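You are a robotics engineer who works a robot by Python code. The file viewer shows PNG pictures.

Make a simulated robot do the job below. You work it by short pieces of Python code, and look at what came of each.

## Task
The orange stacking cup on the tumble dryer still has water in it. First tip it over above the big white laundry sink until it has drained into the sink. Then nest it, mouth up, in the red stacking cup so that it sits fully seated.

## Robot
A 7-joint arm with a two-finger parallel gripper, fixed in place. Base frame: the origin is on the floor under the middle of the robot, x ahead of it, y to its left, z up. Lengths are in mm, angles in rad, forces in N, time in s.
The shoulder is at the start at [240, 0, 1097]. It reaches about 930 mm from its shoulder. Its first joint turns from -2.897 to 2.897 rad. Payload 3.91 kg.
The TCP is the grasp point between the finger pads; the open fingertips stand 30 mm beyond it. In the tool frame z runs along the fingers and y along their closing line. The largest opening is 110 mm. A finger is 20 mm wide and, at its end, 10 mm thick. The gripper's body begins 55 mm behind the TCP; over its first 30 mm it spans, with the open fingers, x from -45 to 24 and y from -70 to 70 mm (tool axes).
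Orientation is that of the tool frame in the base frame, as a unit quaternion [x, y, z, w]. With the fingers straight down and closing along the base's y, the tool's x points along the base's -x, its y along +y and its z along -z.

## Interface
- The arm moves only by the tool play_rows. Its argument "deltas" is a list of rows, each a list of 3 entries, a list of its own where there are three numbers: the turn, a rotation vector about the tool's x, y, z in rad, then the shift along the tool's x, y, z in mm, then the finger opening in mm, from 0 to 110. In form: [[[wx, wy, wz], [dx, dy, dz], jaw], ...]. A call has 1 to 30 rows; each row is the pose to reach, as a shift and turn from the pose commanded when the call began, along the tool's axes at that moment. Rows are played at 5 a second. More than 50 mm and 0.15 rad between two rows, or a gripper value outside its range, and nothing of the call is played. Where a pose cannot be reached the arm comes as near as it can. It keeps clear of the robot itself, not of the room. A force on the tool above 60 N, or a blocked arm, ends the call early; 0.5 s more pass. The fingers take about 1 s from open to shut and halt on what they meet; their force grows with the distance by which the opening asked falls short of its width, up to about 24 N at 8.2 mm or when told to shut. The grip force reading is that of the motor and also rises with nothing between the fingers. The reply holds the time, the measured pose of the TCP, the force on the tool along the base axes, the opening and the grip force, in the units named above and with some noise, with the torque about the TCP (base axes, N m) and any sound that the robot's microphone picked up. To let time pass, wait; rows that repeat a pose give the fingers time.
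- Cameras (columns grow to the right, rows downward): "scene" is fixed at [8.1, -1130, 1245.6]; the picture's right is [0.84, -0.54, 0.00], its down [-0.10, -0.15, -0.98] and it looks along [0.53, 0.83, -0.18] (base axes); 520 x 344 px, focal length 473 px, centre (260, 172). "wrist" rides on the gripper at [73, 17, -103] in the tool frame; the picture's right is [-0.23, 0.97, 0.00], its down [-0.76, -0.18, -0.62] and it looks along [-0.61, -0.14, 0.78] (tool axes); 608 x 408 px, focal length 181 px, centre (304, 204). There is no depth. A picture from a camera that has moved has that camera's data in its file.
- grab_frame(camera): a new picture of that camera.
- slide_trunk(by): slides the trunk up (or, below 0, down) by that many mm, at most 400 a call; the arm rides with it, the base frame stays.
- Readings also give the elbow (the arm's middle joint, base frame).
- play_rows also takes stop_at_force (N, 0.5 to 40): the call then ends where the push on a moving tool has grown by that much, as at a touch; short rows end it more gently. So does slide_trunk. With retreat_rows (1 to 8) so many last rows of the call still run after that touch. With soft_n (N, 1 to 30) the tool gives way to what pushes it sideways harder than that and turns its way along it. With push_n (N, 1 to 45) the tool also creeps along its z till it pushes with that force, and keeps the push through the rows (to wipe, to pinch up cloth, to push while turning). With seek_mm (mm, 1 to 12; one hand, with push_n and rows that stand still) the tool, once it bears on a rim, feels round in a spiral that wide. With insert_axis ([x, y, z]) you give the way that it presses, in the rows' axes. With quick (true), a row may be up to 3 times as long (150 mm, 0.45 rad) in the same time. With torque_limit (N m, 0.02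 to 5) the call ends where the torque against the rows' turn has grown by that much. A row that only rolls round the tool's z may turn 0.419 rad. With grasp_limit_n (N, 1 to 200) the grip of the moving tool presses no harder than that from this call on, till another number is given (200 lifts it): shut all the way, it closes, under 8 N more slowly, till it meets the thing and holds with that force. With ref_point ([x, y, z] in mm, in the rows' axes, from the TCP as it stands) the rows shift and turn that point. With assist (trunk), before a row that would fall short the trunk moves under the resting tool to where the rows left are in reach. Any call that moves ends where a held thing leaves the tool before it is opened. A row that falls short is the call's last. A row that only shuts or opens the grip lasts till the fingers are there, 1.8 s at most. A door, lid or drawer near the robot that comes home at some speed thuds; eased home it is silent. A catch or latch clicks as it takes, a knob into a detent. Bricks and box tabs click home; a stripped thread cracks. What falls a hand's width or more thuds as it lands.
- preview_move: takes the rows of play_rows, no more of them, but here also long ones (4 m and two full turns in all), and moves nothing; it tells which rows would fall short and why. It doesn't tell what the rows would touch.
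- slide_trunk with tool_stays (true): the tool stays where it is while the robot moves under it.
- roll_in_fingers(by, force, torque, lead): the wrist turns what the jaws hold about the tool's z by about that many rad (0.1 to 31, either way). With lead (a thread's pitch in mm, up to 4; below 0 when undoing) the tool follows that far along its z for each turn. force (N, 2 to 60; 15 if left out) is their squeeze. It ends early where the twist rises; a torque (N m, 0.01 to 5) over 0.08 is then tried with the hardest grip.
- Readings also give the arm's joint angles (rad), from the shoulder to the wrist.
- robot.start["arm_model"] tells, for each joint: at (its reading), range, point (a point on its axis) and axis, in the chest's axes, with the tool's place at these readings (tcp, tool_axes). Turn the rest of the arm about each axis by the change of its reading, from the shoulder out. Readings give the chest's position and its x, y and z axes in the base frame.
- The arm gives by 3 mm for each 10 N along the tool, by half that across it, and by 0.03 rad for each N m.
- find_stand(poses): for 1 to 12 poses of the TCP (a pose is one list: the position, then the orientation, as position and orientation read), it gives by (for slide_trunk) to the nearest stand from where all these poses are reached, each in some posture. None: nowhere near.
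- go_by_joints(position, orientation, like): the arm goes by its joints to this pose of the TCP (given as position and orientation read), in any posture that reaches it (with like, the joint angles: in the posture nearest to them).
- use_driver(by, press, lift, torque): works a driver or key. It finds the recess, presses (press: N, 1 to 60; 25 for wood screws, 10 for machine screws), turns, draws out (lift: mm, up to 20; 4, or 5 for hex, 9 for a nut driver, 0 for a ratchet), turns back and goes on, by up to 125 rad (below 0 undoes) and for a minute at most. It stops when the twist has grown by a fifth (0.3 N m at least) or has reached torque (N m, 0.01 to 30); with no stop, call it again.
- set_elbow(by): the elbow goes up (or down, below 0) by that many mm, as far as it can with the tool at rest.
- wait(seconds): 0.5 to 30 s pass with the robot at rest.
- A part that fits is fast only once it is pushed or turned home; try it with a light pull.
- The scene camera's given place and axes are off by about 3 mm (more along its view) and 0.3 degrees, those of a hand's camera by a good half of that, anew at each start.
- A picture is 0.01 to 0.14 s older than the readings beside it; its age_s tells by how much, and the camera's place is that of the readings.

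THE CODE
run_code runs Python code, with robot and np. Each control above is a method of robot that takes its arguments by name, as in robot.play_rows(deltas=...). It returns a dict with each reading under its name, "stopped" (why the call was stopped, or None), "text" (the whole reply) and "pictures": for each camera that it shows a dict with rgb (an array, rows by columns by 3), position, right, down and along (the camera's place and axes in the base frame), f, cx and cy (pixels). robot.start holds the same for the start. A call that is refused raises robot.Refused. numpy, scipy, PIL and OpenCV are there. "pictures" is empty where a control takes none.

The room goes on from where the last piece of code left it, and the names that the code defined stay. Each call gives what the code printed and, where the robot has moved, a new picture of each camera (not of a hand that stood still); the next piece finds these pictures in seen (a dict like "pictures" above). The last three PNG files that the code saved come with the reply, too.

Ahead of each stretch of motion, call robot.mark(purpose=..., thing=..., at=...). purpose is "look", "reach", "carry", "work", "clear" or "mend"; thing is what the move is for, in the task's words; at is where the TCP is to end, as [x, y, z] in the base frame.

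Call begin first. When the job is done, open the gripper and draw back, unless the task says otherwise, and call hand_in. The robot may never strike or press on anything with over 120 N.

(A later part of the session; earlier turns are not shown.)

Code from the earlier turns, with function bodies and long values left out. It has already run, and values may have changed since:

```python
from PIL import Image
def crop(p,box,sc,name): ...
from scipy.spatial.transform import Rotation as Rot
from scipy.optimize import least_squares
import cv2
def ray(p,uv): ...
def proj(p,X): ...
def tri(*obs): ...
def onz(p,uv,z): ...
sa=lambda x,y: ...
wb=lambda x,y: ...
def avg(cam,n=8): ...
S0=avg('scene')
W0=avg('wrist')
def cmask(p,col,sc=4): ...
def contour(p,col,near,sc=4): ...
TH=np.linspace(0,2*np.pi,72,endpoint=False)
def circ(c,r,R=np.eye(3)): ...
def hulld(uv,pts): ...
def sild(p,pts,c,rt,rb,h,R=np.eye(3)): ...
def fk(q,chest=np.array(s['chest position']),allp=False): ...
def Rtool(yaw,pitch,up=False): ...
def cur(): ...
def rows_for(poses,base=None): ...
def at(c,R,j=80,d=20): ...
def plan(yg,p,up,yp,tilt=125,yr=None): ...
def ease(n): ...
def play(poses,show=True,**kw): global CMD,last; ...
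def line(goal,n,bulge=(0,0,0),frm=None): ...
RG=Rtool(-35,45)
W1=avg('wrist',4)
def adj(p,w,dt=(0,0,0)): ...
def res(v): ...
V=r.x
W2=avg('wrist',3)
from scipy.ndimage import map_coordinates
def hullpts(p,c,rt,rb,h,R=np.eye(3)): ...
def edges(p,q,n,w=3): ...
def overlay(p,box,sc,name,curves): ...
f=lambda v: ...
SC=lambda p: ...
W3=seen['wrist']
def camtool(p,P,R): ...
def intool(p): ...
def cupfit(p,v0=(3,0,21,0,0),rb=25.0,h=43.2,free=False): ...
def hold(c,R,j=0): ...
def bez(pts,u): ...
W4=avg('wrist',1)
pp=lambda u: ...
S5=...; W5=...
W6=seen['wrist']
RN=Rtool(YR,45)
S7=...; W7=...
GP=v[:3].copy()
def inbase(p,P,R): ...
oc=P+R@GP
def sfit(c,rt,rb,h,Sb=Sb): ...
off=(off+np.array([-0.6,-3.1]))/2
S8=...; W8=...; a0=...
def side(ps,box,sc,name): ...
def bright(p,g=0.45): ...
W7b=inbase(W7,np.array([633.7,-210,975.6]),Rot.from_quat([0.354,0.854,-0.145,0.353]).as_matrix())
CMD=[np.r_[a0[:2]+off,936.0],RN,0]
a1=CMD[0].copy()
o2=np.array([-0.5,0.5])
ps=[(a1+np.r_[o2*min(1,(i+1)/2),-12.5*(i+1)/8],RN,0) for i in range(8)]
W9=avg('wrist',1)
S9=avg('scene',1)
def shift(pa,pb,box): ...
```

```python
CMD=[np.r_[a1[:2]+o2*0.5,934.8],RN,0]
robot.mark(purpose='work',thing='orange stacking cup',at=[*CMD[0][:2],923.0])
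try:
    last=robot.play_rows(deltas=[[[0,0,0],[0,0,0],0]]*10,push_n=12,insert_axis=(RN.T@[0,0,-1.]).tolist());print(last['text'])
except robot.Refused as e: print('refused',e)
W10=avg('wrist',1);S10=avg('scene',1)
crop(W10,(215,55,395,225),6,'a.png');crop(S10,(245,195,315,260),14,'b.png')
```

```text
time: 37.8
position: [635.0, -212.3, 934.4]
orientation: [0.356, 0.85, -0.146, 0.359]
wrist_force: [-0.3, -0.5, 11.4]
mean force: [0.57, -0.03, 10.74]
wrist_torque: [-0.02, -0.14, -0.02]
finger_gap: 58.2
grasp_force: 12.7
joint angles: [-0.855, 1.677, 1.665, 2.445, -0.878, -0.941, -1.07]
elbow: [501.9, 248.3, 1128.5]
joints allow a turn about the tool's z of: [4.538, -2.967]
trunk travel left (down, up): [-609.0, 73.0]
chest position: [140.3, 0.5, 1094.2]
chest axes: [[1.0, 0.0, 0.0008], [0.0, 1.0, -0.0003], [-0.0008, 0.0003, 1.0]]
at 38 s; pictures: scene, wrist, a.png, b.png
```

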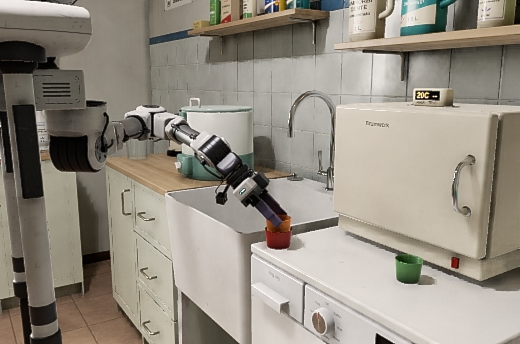

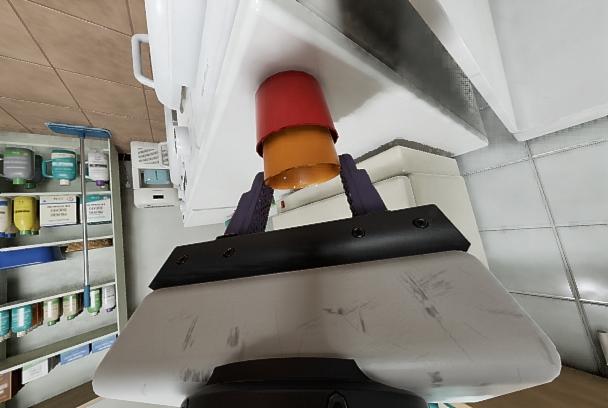

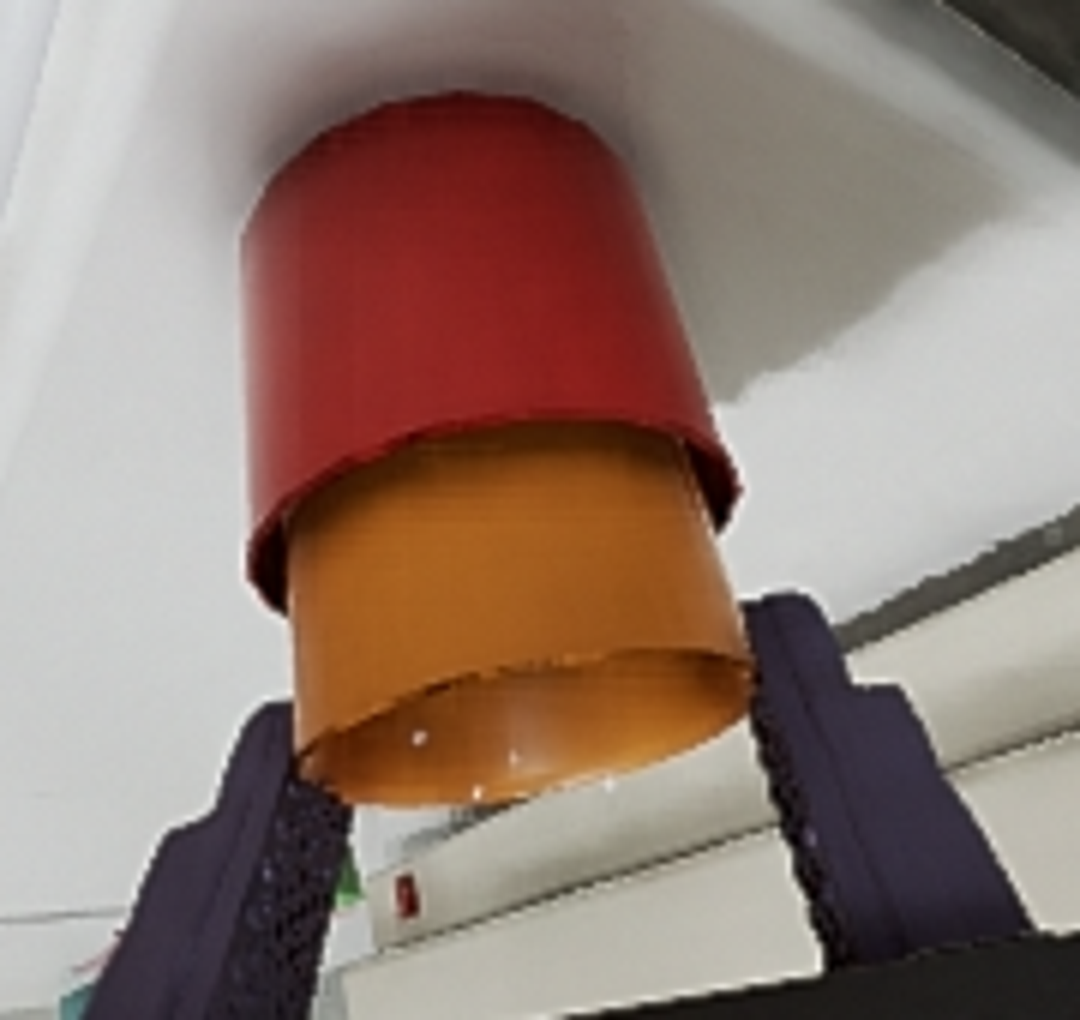

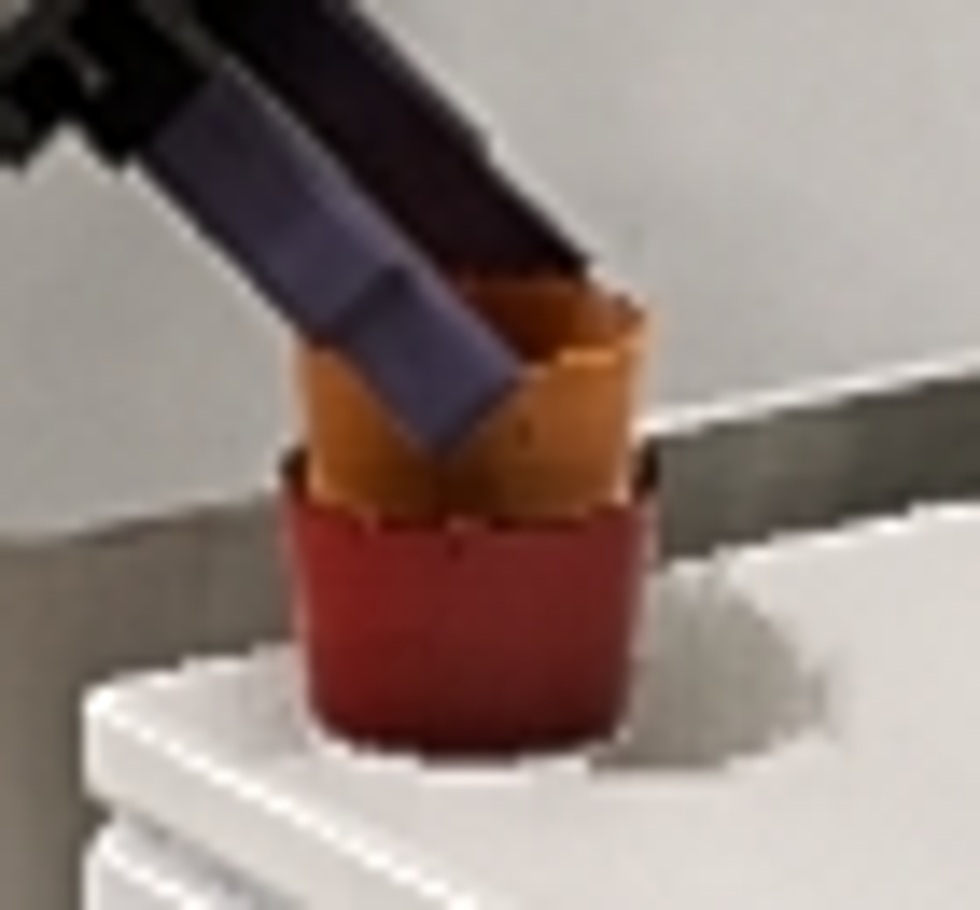

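```python
crop(bright(W7,0.7),(240,15,340,130),10,'a.png')
crop(bright(W1,0.8),(262,92,337,167),15,'b.png')
crop(bright(S5,0.6),(222,170,262,205),26,'c.png')
```

```text
at 38 s; pictures: a.png, b.png, c.png
```

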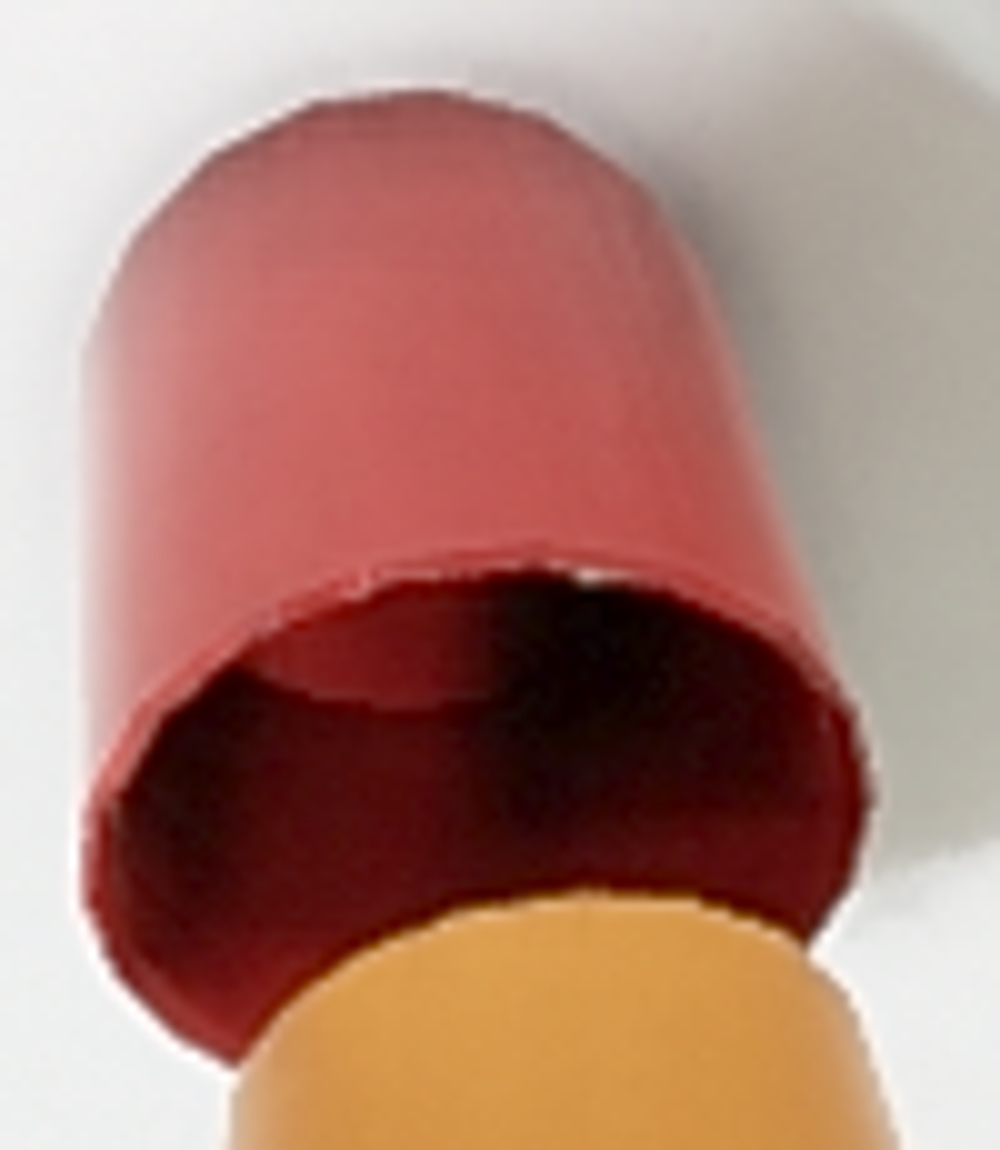

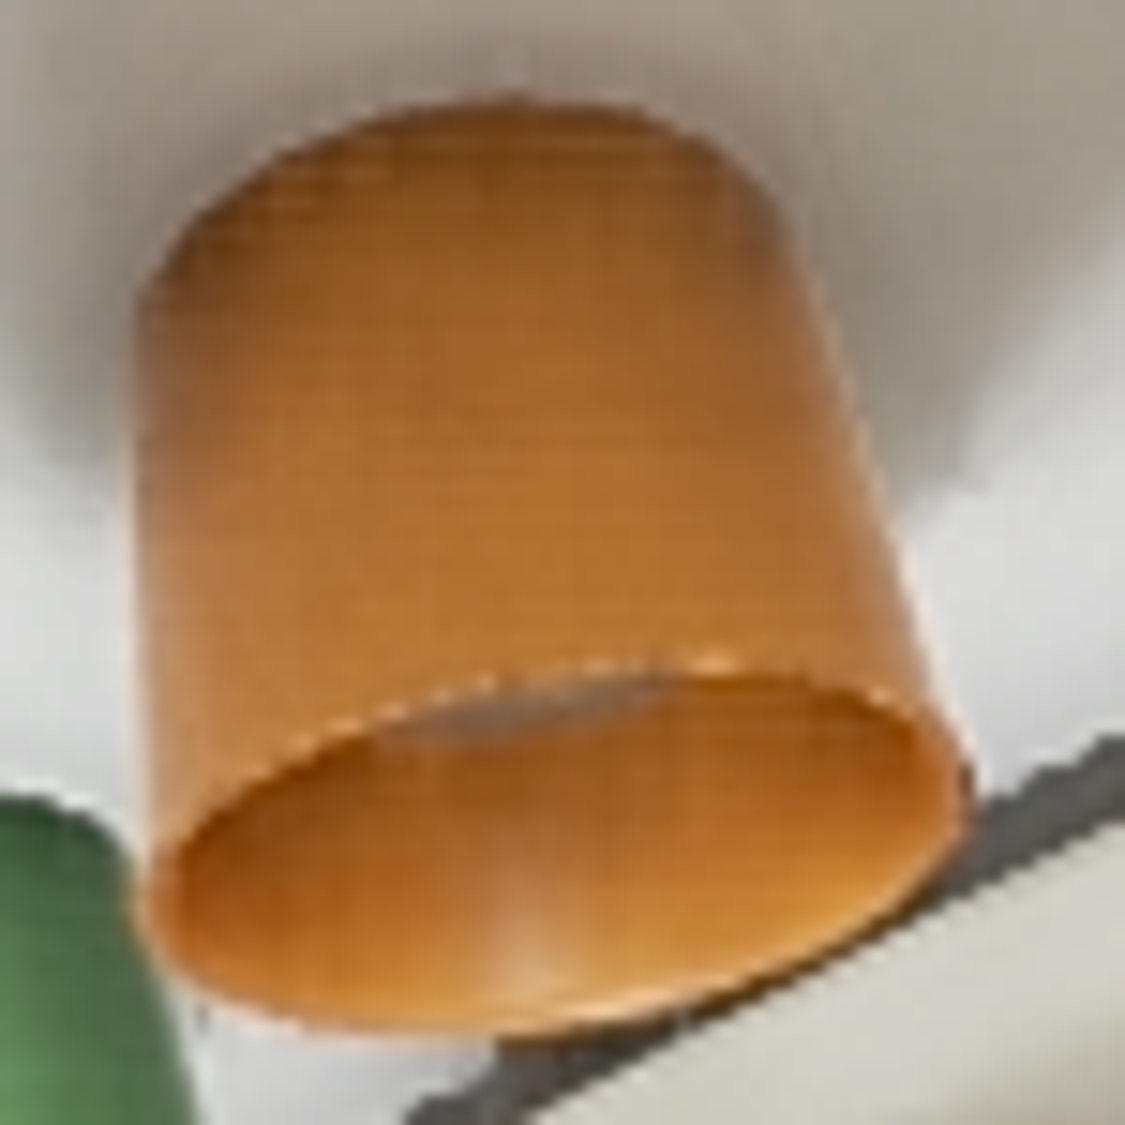

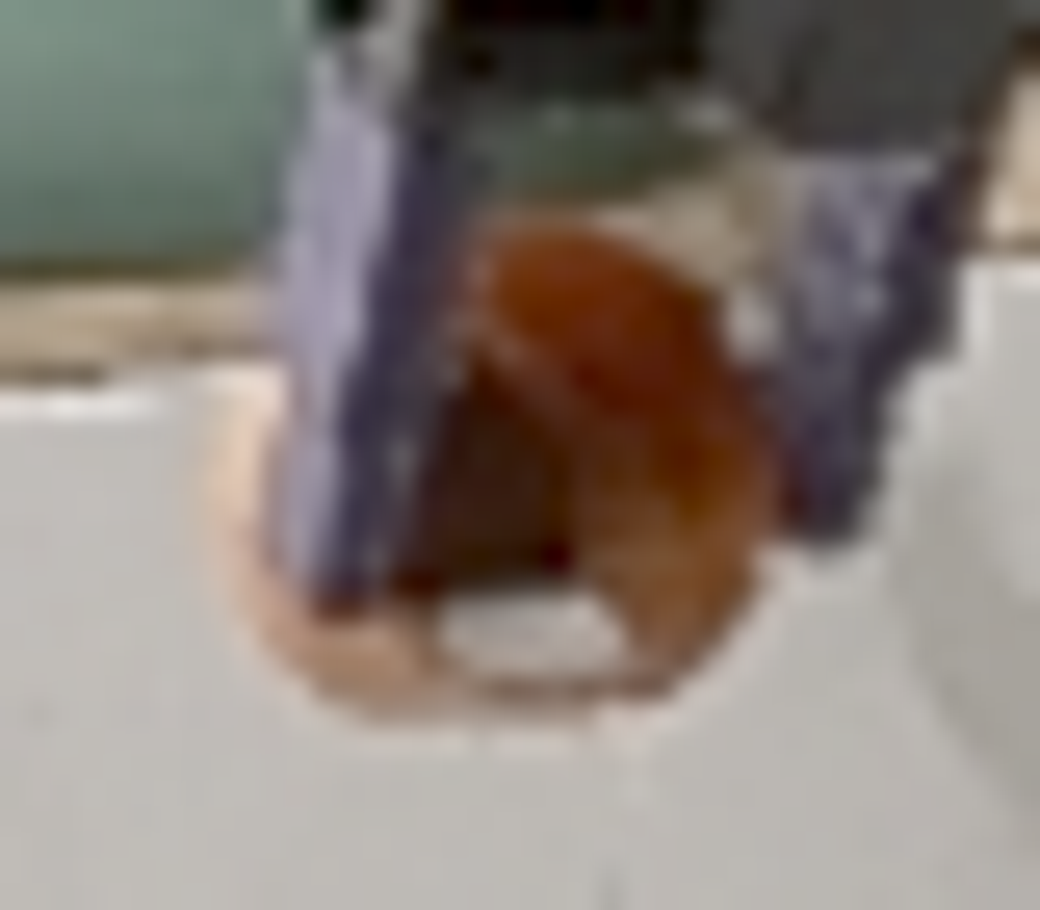

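```python
def oval(c,r,e1,e2,R=np.eye(3)):
    rr=r+(e1*np.cos(2*TH)+e2*np.sin(2*TH))*r/30
    return np.array(c)+np.stack([rr*np.cos(TH),rr*np.sin(TH),0*TH],1)@R.T
def ledges(p,q,n,w=2.5):
    t=np.arange(-w,w+.01,0.1);X=q[:,None,:]+t[None,:,None]*n[:,None,:]-0.5
    I=map_coordinates(cv2.cvtColor(p['rgb'],cv2.COLOR_RGB2GRAY).astype(float),[X[...,1],X[...,0]],order=3)
    G=abs(np.gradient(I,axis=1));k=G.argmax(1);ok=(k>1)&(k<len(t)-2)&(G.max(1)>1.0)
    return (q+t[k][:,None]*n)[ok]
Er=ledges(W7b,*hullpts(W7b,[642.5,-221.6,893.5],32.7,27,43.5));Er=Er[sild(W7b,Er,oc,30.5,25,43.2)>1.5]
near=np.array([[180,690],[255,630],[365,572],[450,553],[540,543],[650,565],[740,605],[810,665]])/10+[240,15]
def fr(u,ov=1):
    top=oval([u[0],u[1],u[2]],32.7,u[5]*ov,u[6]*ov);bot=oval([u[0],u[1],u[2]-u[4]],u[3],u[5]*ov,u[6]*ov)
    return np.r_[hulld(proj(W7b,np.vstack([top,bot])),Er),2*hulld(proj(W7b,top-[0,0,1]),near)]
for ov in (0,1):
    r=least_squares(fr,[642.5,-221.6,893.5,27,43.5,0,0],args=(ov,),loss='soft_l1',f_scale=0.3);print('red',r.x.round(2),round(r.cost,2))
u=r.x
overlay(bright(W7,.7),(240,15,340,130),10,'a.png',[(Er,(0,255,255)),(proj(W7b,oval(u[:3],32.7,u[5],u[6])),(0,0,255))])
for nm,p in (('W3',W3),('W4',W4),('W5',W5),('W6',W6),('W7',W7)):
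    q=inbase(p,np.zeros(3),Rtool(0,45));c=Rtool(0,45)@GP
    E=ledges(q,*hullpts(q,c,30.5,25,43.2))
    fo=lambda u:hulld(proj(q,np.vstack([oval(u[:3],30.5,u[5],u[6]),oval(u[:3]-[0,0,u[4]],u[3],u[7],u[8])])),E)
    r=least_squares(fo,[*c,25,43.2,0,0,0,0],loss='cauchy',f_scale=0.3);print(nm,r.x.round(2),round(r.cost,2))
# rectify the rim planes
def rect(p,c,half=42,sc=7):
    g=np.arange(-half,half,1/sc);X,Y=np.meshgrid(g,-g)
    uv=proj(p,np.stack([X.ravel()+c[0],Y.ravel()+c[1],0*X.ravel()+c[2]],1))-0.5
    im=cv2.remap(bright(p,.7)['rgb'],uv[:,0].reshape(X.shape).astype(np.float32),uv[:,1].reshape(X.shape).astype(np.float32),cv2.INTER_CUBIC)
    return im
ims=[]
for p,c,rr in ((W7b,[642.5,-221.6,893.5],32.7),(adj(W0,V[6:9]),[644.2,-219.3,891.5],32.7),(W1,[738.8,-429.5,895.9],30.5),(inbase(W7,np.zeros(3),RG),RG@GP,30.5)):
    im=rect(p,c);cv2.circle(im,(294,294),int(rr*7),(0,255,255),1);ims.append(im)
Image.fromarray(np.vstack([np.hstack(ims[:2]),np.hstack(ims[2:])])).save('b.png')
```

```text
red [ 643.27 -223.49  892.62   27.43   44.22    0.      0.  ] 9.9
red [ 6.4364e+02 -2.2400e+02  8.9181e+02  2.7170e+01  4.4860e+01  5.0000e-02
  2.7000e-01] 9.72
W3 [  7.86   0.17 -15.77  25.    40.33   0.93  -0.51   0.87  -0.51] 3.73
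W4 [ 17.94  -1.38 -18.06  28.22  42.83  -1.2   -0.71   1.48  -0.6 ] 5.47
W5 [ 10.07  -0.08 -16.44  28.14  37.87   0.61  -0.38   2.83  -0.85] 3.74
W6 [  8.43   0.28 -16.11  27.72  37.32   0.95  -0.35   3.03  -0.81] 3.8
W7 [ 10.11   0.31 -16.45  26.91  39.72   0.84  -0.39   1.91  -0.4 ] 4.52
at 38 s; pictures: a.png, b.png
```

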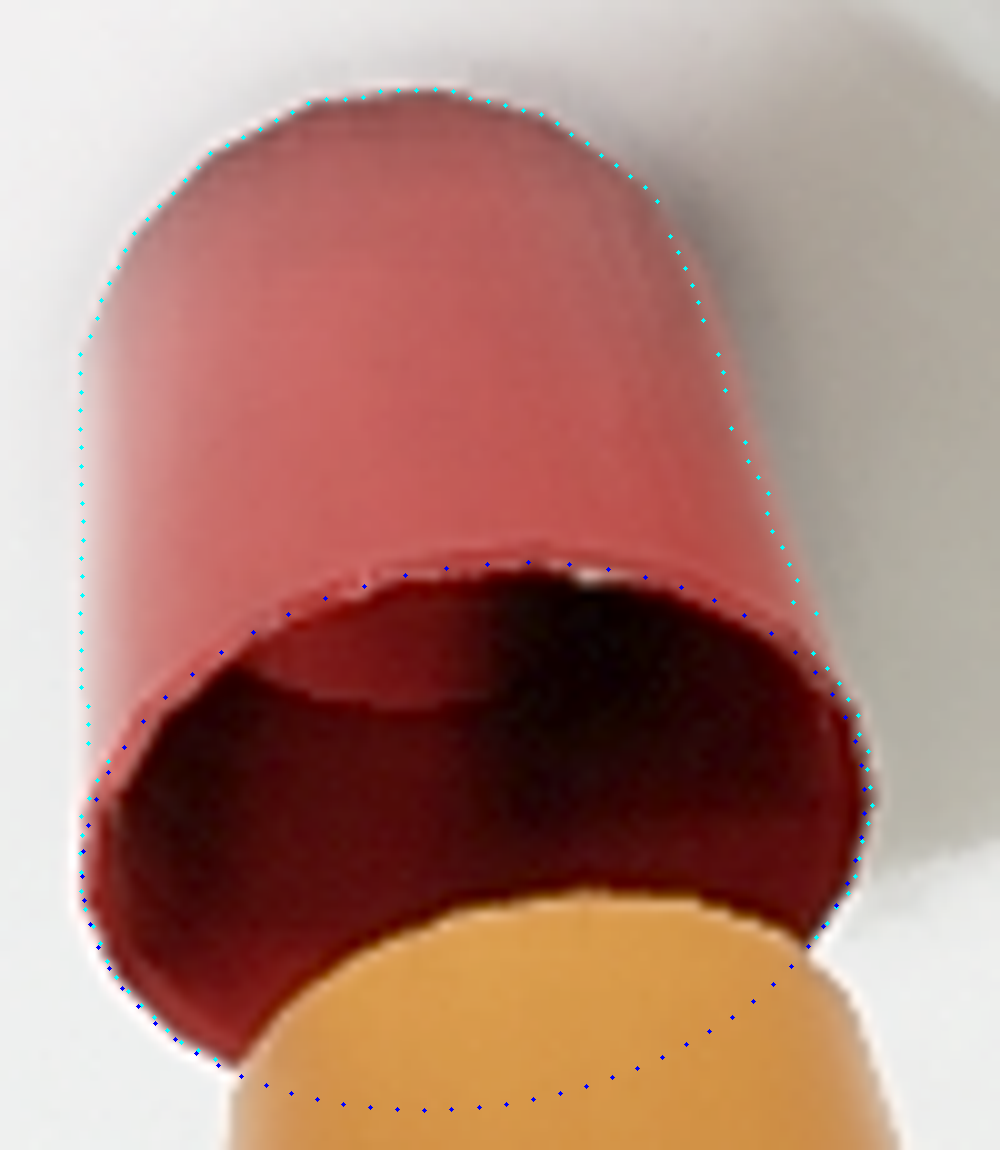

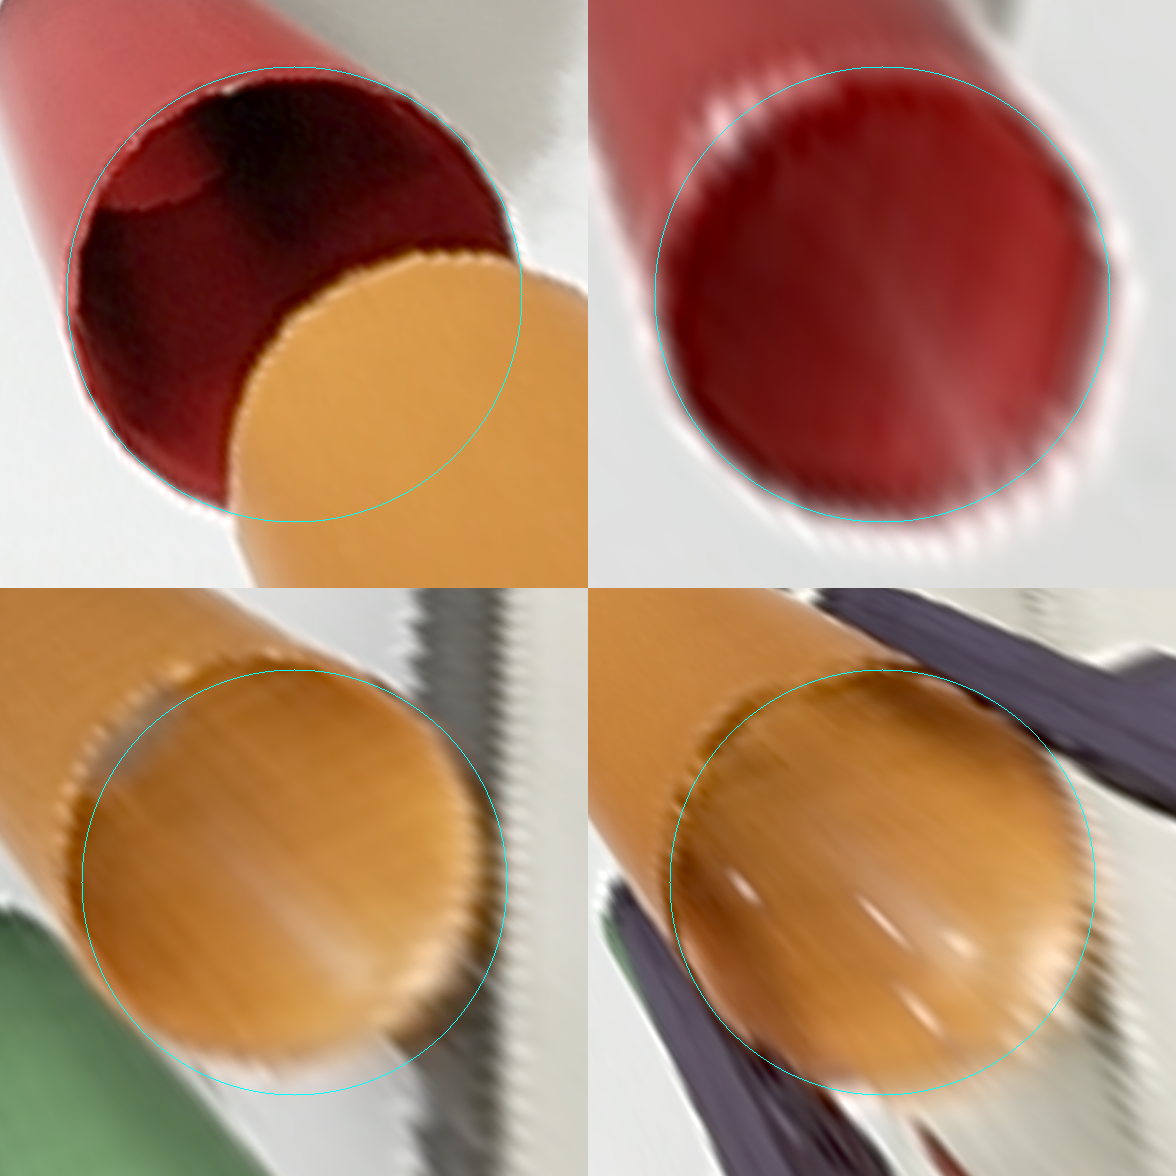

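```python
print('W9->W10 red base',shift(W9,W10,(252,65,340,110)),'red rim',shift(W9,W10,(265,118,335,140)),'orange',shift(W9,W10,(270,160,335,192)))
print('W7->W8 orange',shift(W7,W8,(270,160,335,186)))
ims=[np.array(Image.fromarray(bright(p,.7)['rgb']).crop((248,62,358,196)).resize((550,670),Image.LANCZOS)) for p in (W3,W7,W8,W10)]
Image.fromarray(np.vstack([np.hstack(ims[:2]),np.hstack(ims[2:])])).save('a.png')
for nm,p in (('W2',W2),('W3',W3),('W4',W4),('W7',W7),('W8',W8),('W9',W9),('W10',W10)):
    o=[]
    for y,x0 in ((160,263),(165,264),(147,336),(151,338)):
        t=np.arange(x0-4,x0+4,0.05);I=map_coordinates(p['rgb'][...,2].astype(float),[0*t+y,t],order=3);o.append(round(t[abs(np.gradient(I)).argmax()],2))
    print(nm,o)
```

```text
W9->W10 red base (array([-0.72,  0.48]), 0.996) red rim (array([-0.27,  0.85]), 0.987) orange (array([-0.18,  0.06]), 0.982)
W7->W8 orange (array([1.2 , 1.05]), 0.945)
W2 [np.float64(260.4), np.float64(260.4), np.float64(333.55), np.float64(335.3)]
W3 [np.float64(263.5), np.float64(262.45), np.float64(334.6), np.float64(336.35)]
W4 [np.float64(263.5), np.float64(263.4), np.float64(334.45), np.float64(335.6)]
W7 [np.float64(263.35), np.float64(263.4), np.float64(335.25), np.float64(340.55)]
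W8 [np.float64(263.5), np.float64(263.5), np.float64(334.5), np.float64(335.75)]
W9 [np.float64(263.45), np.float64(263.5), np.float64(334.45), np.float64(335.7)]
W10 [np.float64(263.4), np.float64(263.5), np.float64(334.4), np.float64(335.5)]
at 38 s; pictures: a.png
```

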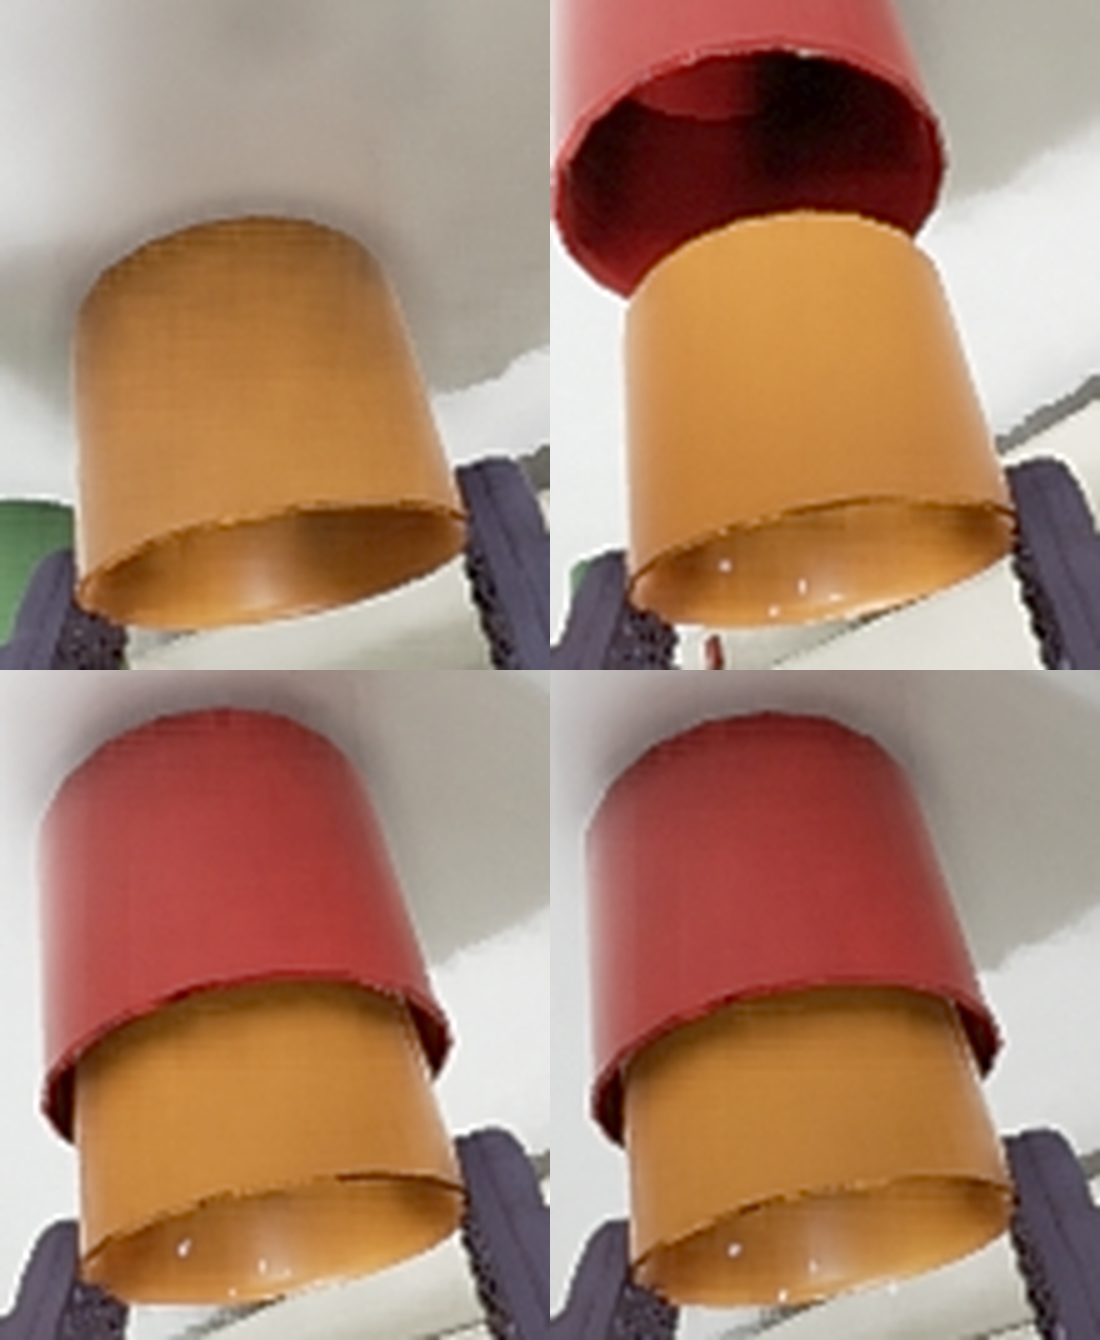

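```python
robot.mark(purpose='clear',thing='orange stacking cup',at=last['position'])
last=robot.play_rows(deltas=[[[0,0,0],[0,0,0],j] for j in (62,66,70)]);print(last['text'])
W11=avg('wrist',1);S11=avg('scene',1)
crop(W11,(215,55,395,225),6,'a.png');crop(S11,(245,195,315,260),14,'b.png')
```

```text
time: 39.6
position: [635.0, -212.0, 934.9]
orientation: [0.356, 0.851, -0.145, 0.358]
wrist_force: [-0.3, 0.3, -0.5]
mean force: [0.08, -0.07, 0.24]
wrist_torque: [-0.03, 0.01, -0.01]
finger_gap: 69.4
grasp_force: 0.2
joint angles: [-0.857, 1.677, 1.662, 2.447, -0.88, -0.942, -1.07]
elbow: [500.7, 250.3, 1130.8]
joints allow a turn about the tool's z of: [4.538, -2.967]
trunk travel left (down, up): [-609.0, 73.0]
chest position: [140.9, 0.3, 1094.1]
chest axes: [[1.0, 0.0, 0.0], [0.0, 1.0, 0.0], [0.0, 0.0, 1.0]]
at 40 s; pictures: scene, wrist, a.png, b.png
```

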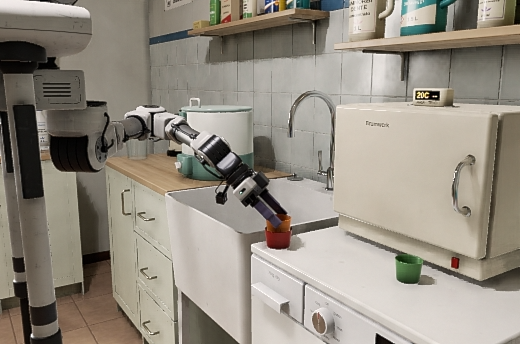

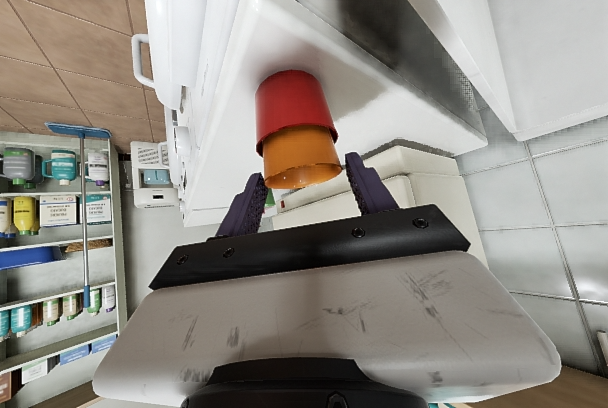

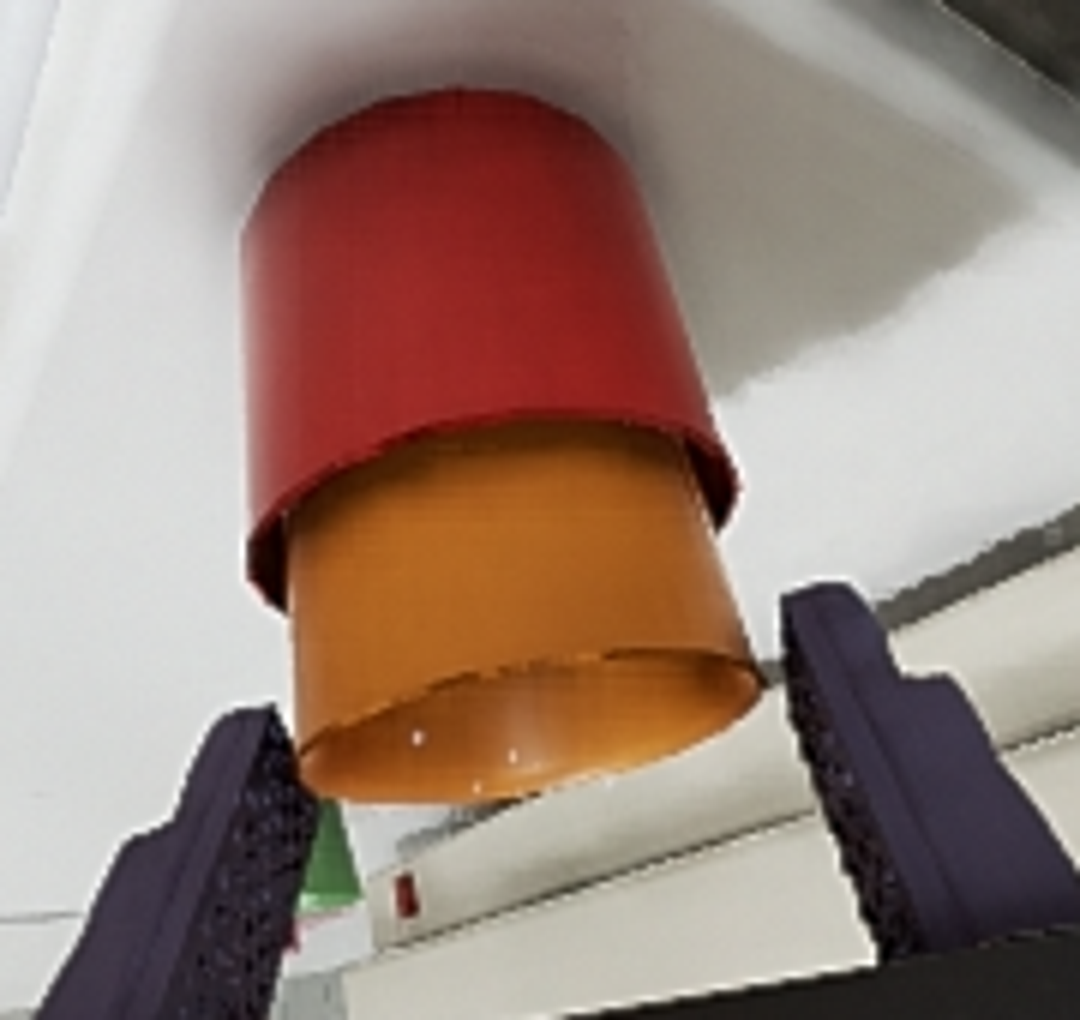

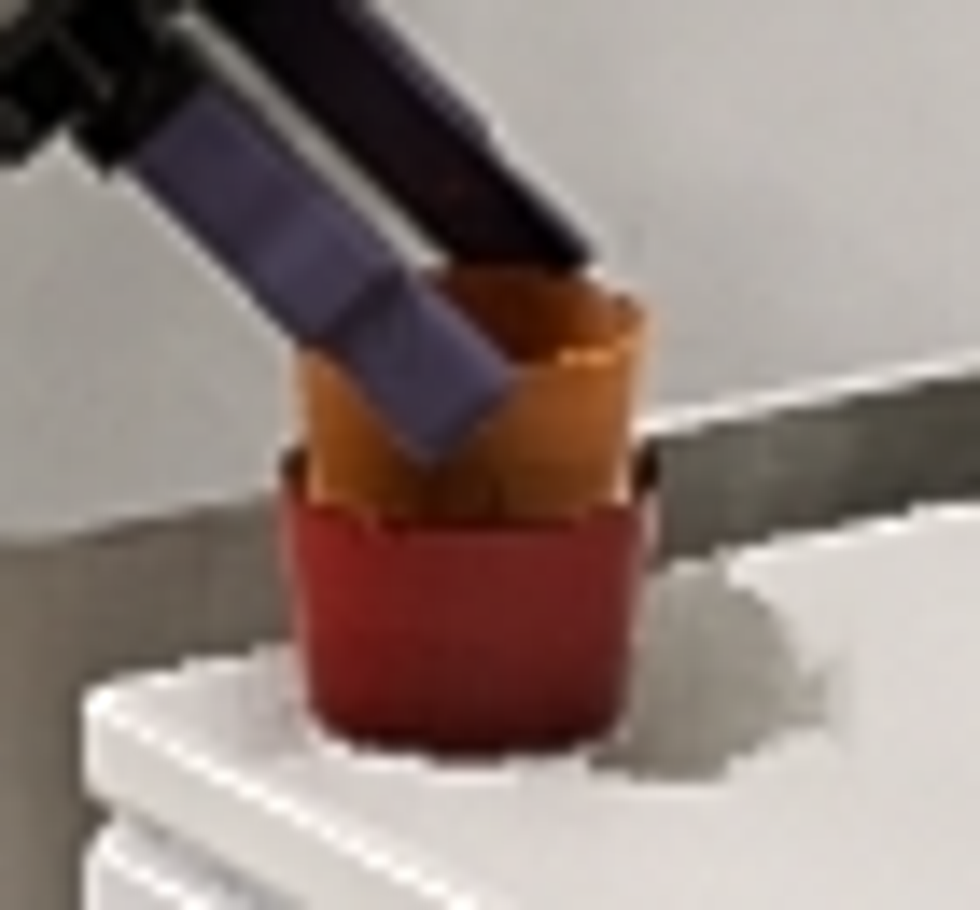

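```python
for nm,(a,b) in {'8-9':(W8,W9),'9-10':(W9,W10),'10-11':(W10,W11)}.items():
    print(nm,'far',shift(a,b,(10,150,110,300)),'cab',shift(a,b,(380,135,470,200)),'switch',shift(a,b,(275,195,300,220)),'sinkrim',shift(a,b,(400,10,540,140)),'red',shift(a,b,(252,65,340,120)))
for nm,p in (('7',S7),('8',S8),('9',S9),('10',S10),('11',S11)): print(nm,'green',shift(S0,p,(388,248,430,290)),'red base',shift(S0,p,(263,241,286,252)))
P,R=cur();Wb=inbase(W11,P,R)
redr=np.array([[246,560],[255,590],[280,612],[741,490],[733,518],[720,538],[722,455],[560,412],[480,418],[640,418],[330,472],[275,510]])/6+[215,55]
orr=np.array([[297,768],[335,797],[420,805],[530,796],[640,768],[730,725],[765,682],[700,646],[620,648],[470,672],[380,705],[320,737]])/6+[215,55]
for nm,uv,rr,c in (('red',redr,32.7,[644,-221,893]),('orange',orr,30.5,[644,-221,918])):
    r=least_squares(lambda u:hulld(proj(Wb,circ(u[:3],rr,Rot.from_rotvec([u[3],u[4],0]).as_matrix())),uv),[*c,0,0]);print(nm,r.x[:3].round(1),r.x[3:].round(3))
ims=[np.array(Image.fromarray(bright(p,.7)['rgb']).crop((258,208,300,254)).resize((504,552),Image.NEAREST)) for p in (S0,S8,S9,S11)]
Image.fromarray(np.vstack([np.hstack(ims[:2]),np.hstack(ims[2:])])).save('a.png')
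```

```text
8-9 far (array([-0.19,  0.47]), 0.992) cab (array([0.44, 0.63]), 0.993) switch (array([0.09, 0.59]), 0.988) sinkrim (array([-0.11,  0.4 ]), 0.999) red (array([-0.08,  0.62]), 0.997)
9-10 far (array([-0.18, -0.11]), 0.98) cab (array([-0.21, -0.81]), 0.986) switch (array([-0.05, -0.85]), 0.986) sinkrim (array([-1.45, -0.79]), 0.996) red (array([-0.62,  0.43]), 0.997)
10-11 far (array([-0.18,  0.1 ]), 0.996) cab (array([ 0.75, -0.25]), 0.779) switch (array([-0.08, -0.04]), 0.991) sinkrim (array([-0.69, -0.1 ]), 0.999) red (array([-0.02, -0.67]), 0.999)
7 green (array([0.02, 0.04]), 0.979) red base (array([0.05, 0.03]), 0.998)
8 green (array([0.02, 0.06]), 0.98) red base (array([ 0.35, -0.55]), 0.981)
9 green (array([0.01, 0.06]), 0.98) red base (array([ 0.31, -0.05]), 0.983)
10 green (array([0.03, 0.03]), 0.98) red base (array([0.21, 0.01]), 0.987)
11 green (array([0.02, 0.06]), 0.98) red base (array([ 0.14, -0.04]), 0.984)
red [ 644.7 -222.   892.3] [0.009 0.004]
orange [ 644.8 -221.4  918.8] [-0.026  0.004]
at 40 s; pictures: a.png
```

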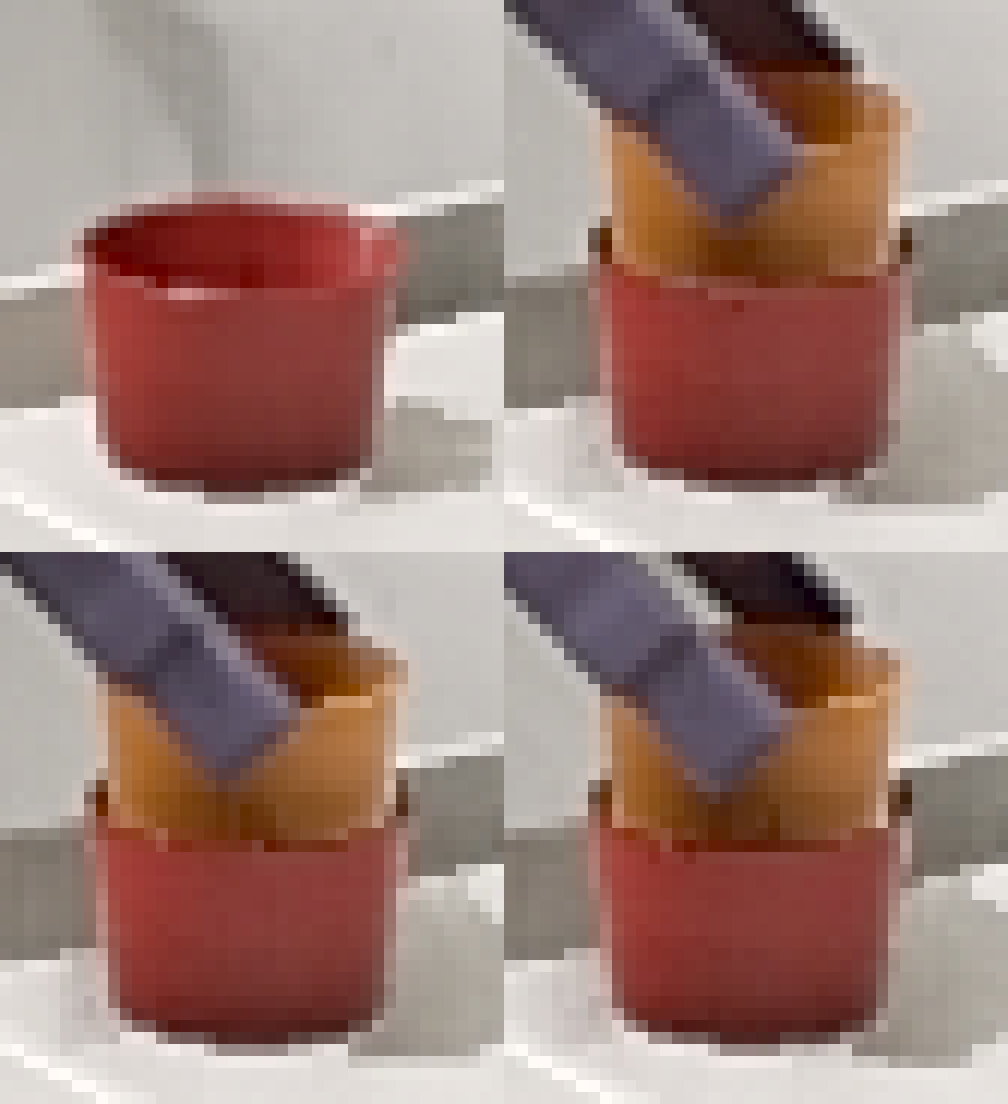

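```python
Rch=W7['rgb'][...,0].astype(float);Y=cv2.cvtColor(W7['rgb'],cv2.COLOR_RGB2GRAY).astype(float)
E=[]
for x in range(266,291):
    y0=55+np.interp((x+.5-240)*12,[290,330,400,480,560,610],[318,345,365,372,366,352])/12
    t=np.arange(y0-2,y0+2,0.05);I=map_coordinates(Y,[t-.5,0*t+x],order=3);E.append([x+.5,t[np.gradient(I).argmin()]])
E=np.array(E)
r=least_squares(fr,[642.5,-221.6,893.5,27,43.5,0,0],args=(0,),loss='soft_l1',f_scale=0.3);u=r.x;print(u.round(1))
for rr in (20,21,22,23,24,25,26,27):
    q=least_squares(lambda z:hulld(proj(W7b,circ([u[0]+z[1]*.707,u[1]+z[1]*.707,z[0]],rr)),E),[853,0],bounds=([840,-.4],[880,.4]));print(rr,'floor above base',round(q.x[0]-(u[2]-u[4]),1),round(q.x[1],1),'rms',np.sqrt((q.fun**2).mean()).round(3))
q=dict(W7);q['rgb']=np.repeat(np.clip(cv2.GaussianBlur(Y,(0,0),0.6)/70,0,1)[...,None]**0.5*255,3,2).astype(np.uint8)
overlay(q,(240,55,335,130),12,'a.png',[(E,(0,255,255)),(proj(W7b,circ(u[:3],30))[::2],(255,0,0)),(proj(W7b,circ(u[:3],28))[::2],(0,255,0))])
crop(bright(W11,.6),(250,115,350,195),12,'b.png')
```

```text
[ 643.3 -223.5  892.6   27.4   44.2    0.     0. ]
20 floor above base 9.0 -0.4 rms 0.414
21 floor above base 8.1 -0.4 rms 0.35
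22 floor above base 7.1 -0.4 rms 0.306
23 floor above base 6.2 -0.3 rms 0.28
24 floor above base 5.4 -0.1 rms 0.265
25 floor above base 4.5 0.2 rms 0.254
26 floor above base 3.7 0.4 rms 0.246
27 floor above base 2.8 0.4 rms 0.251
at 40 s; pictures: a.png, b.png
```

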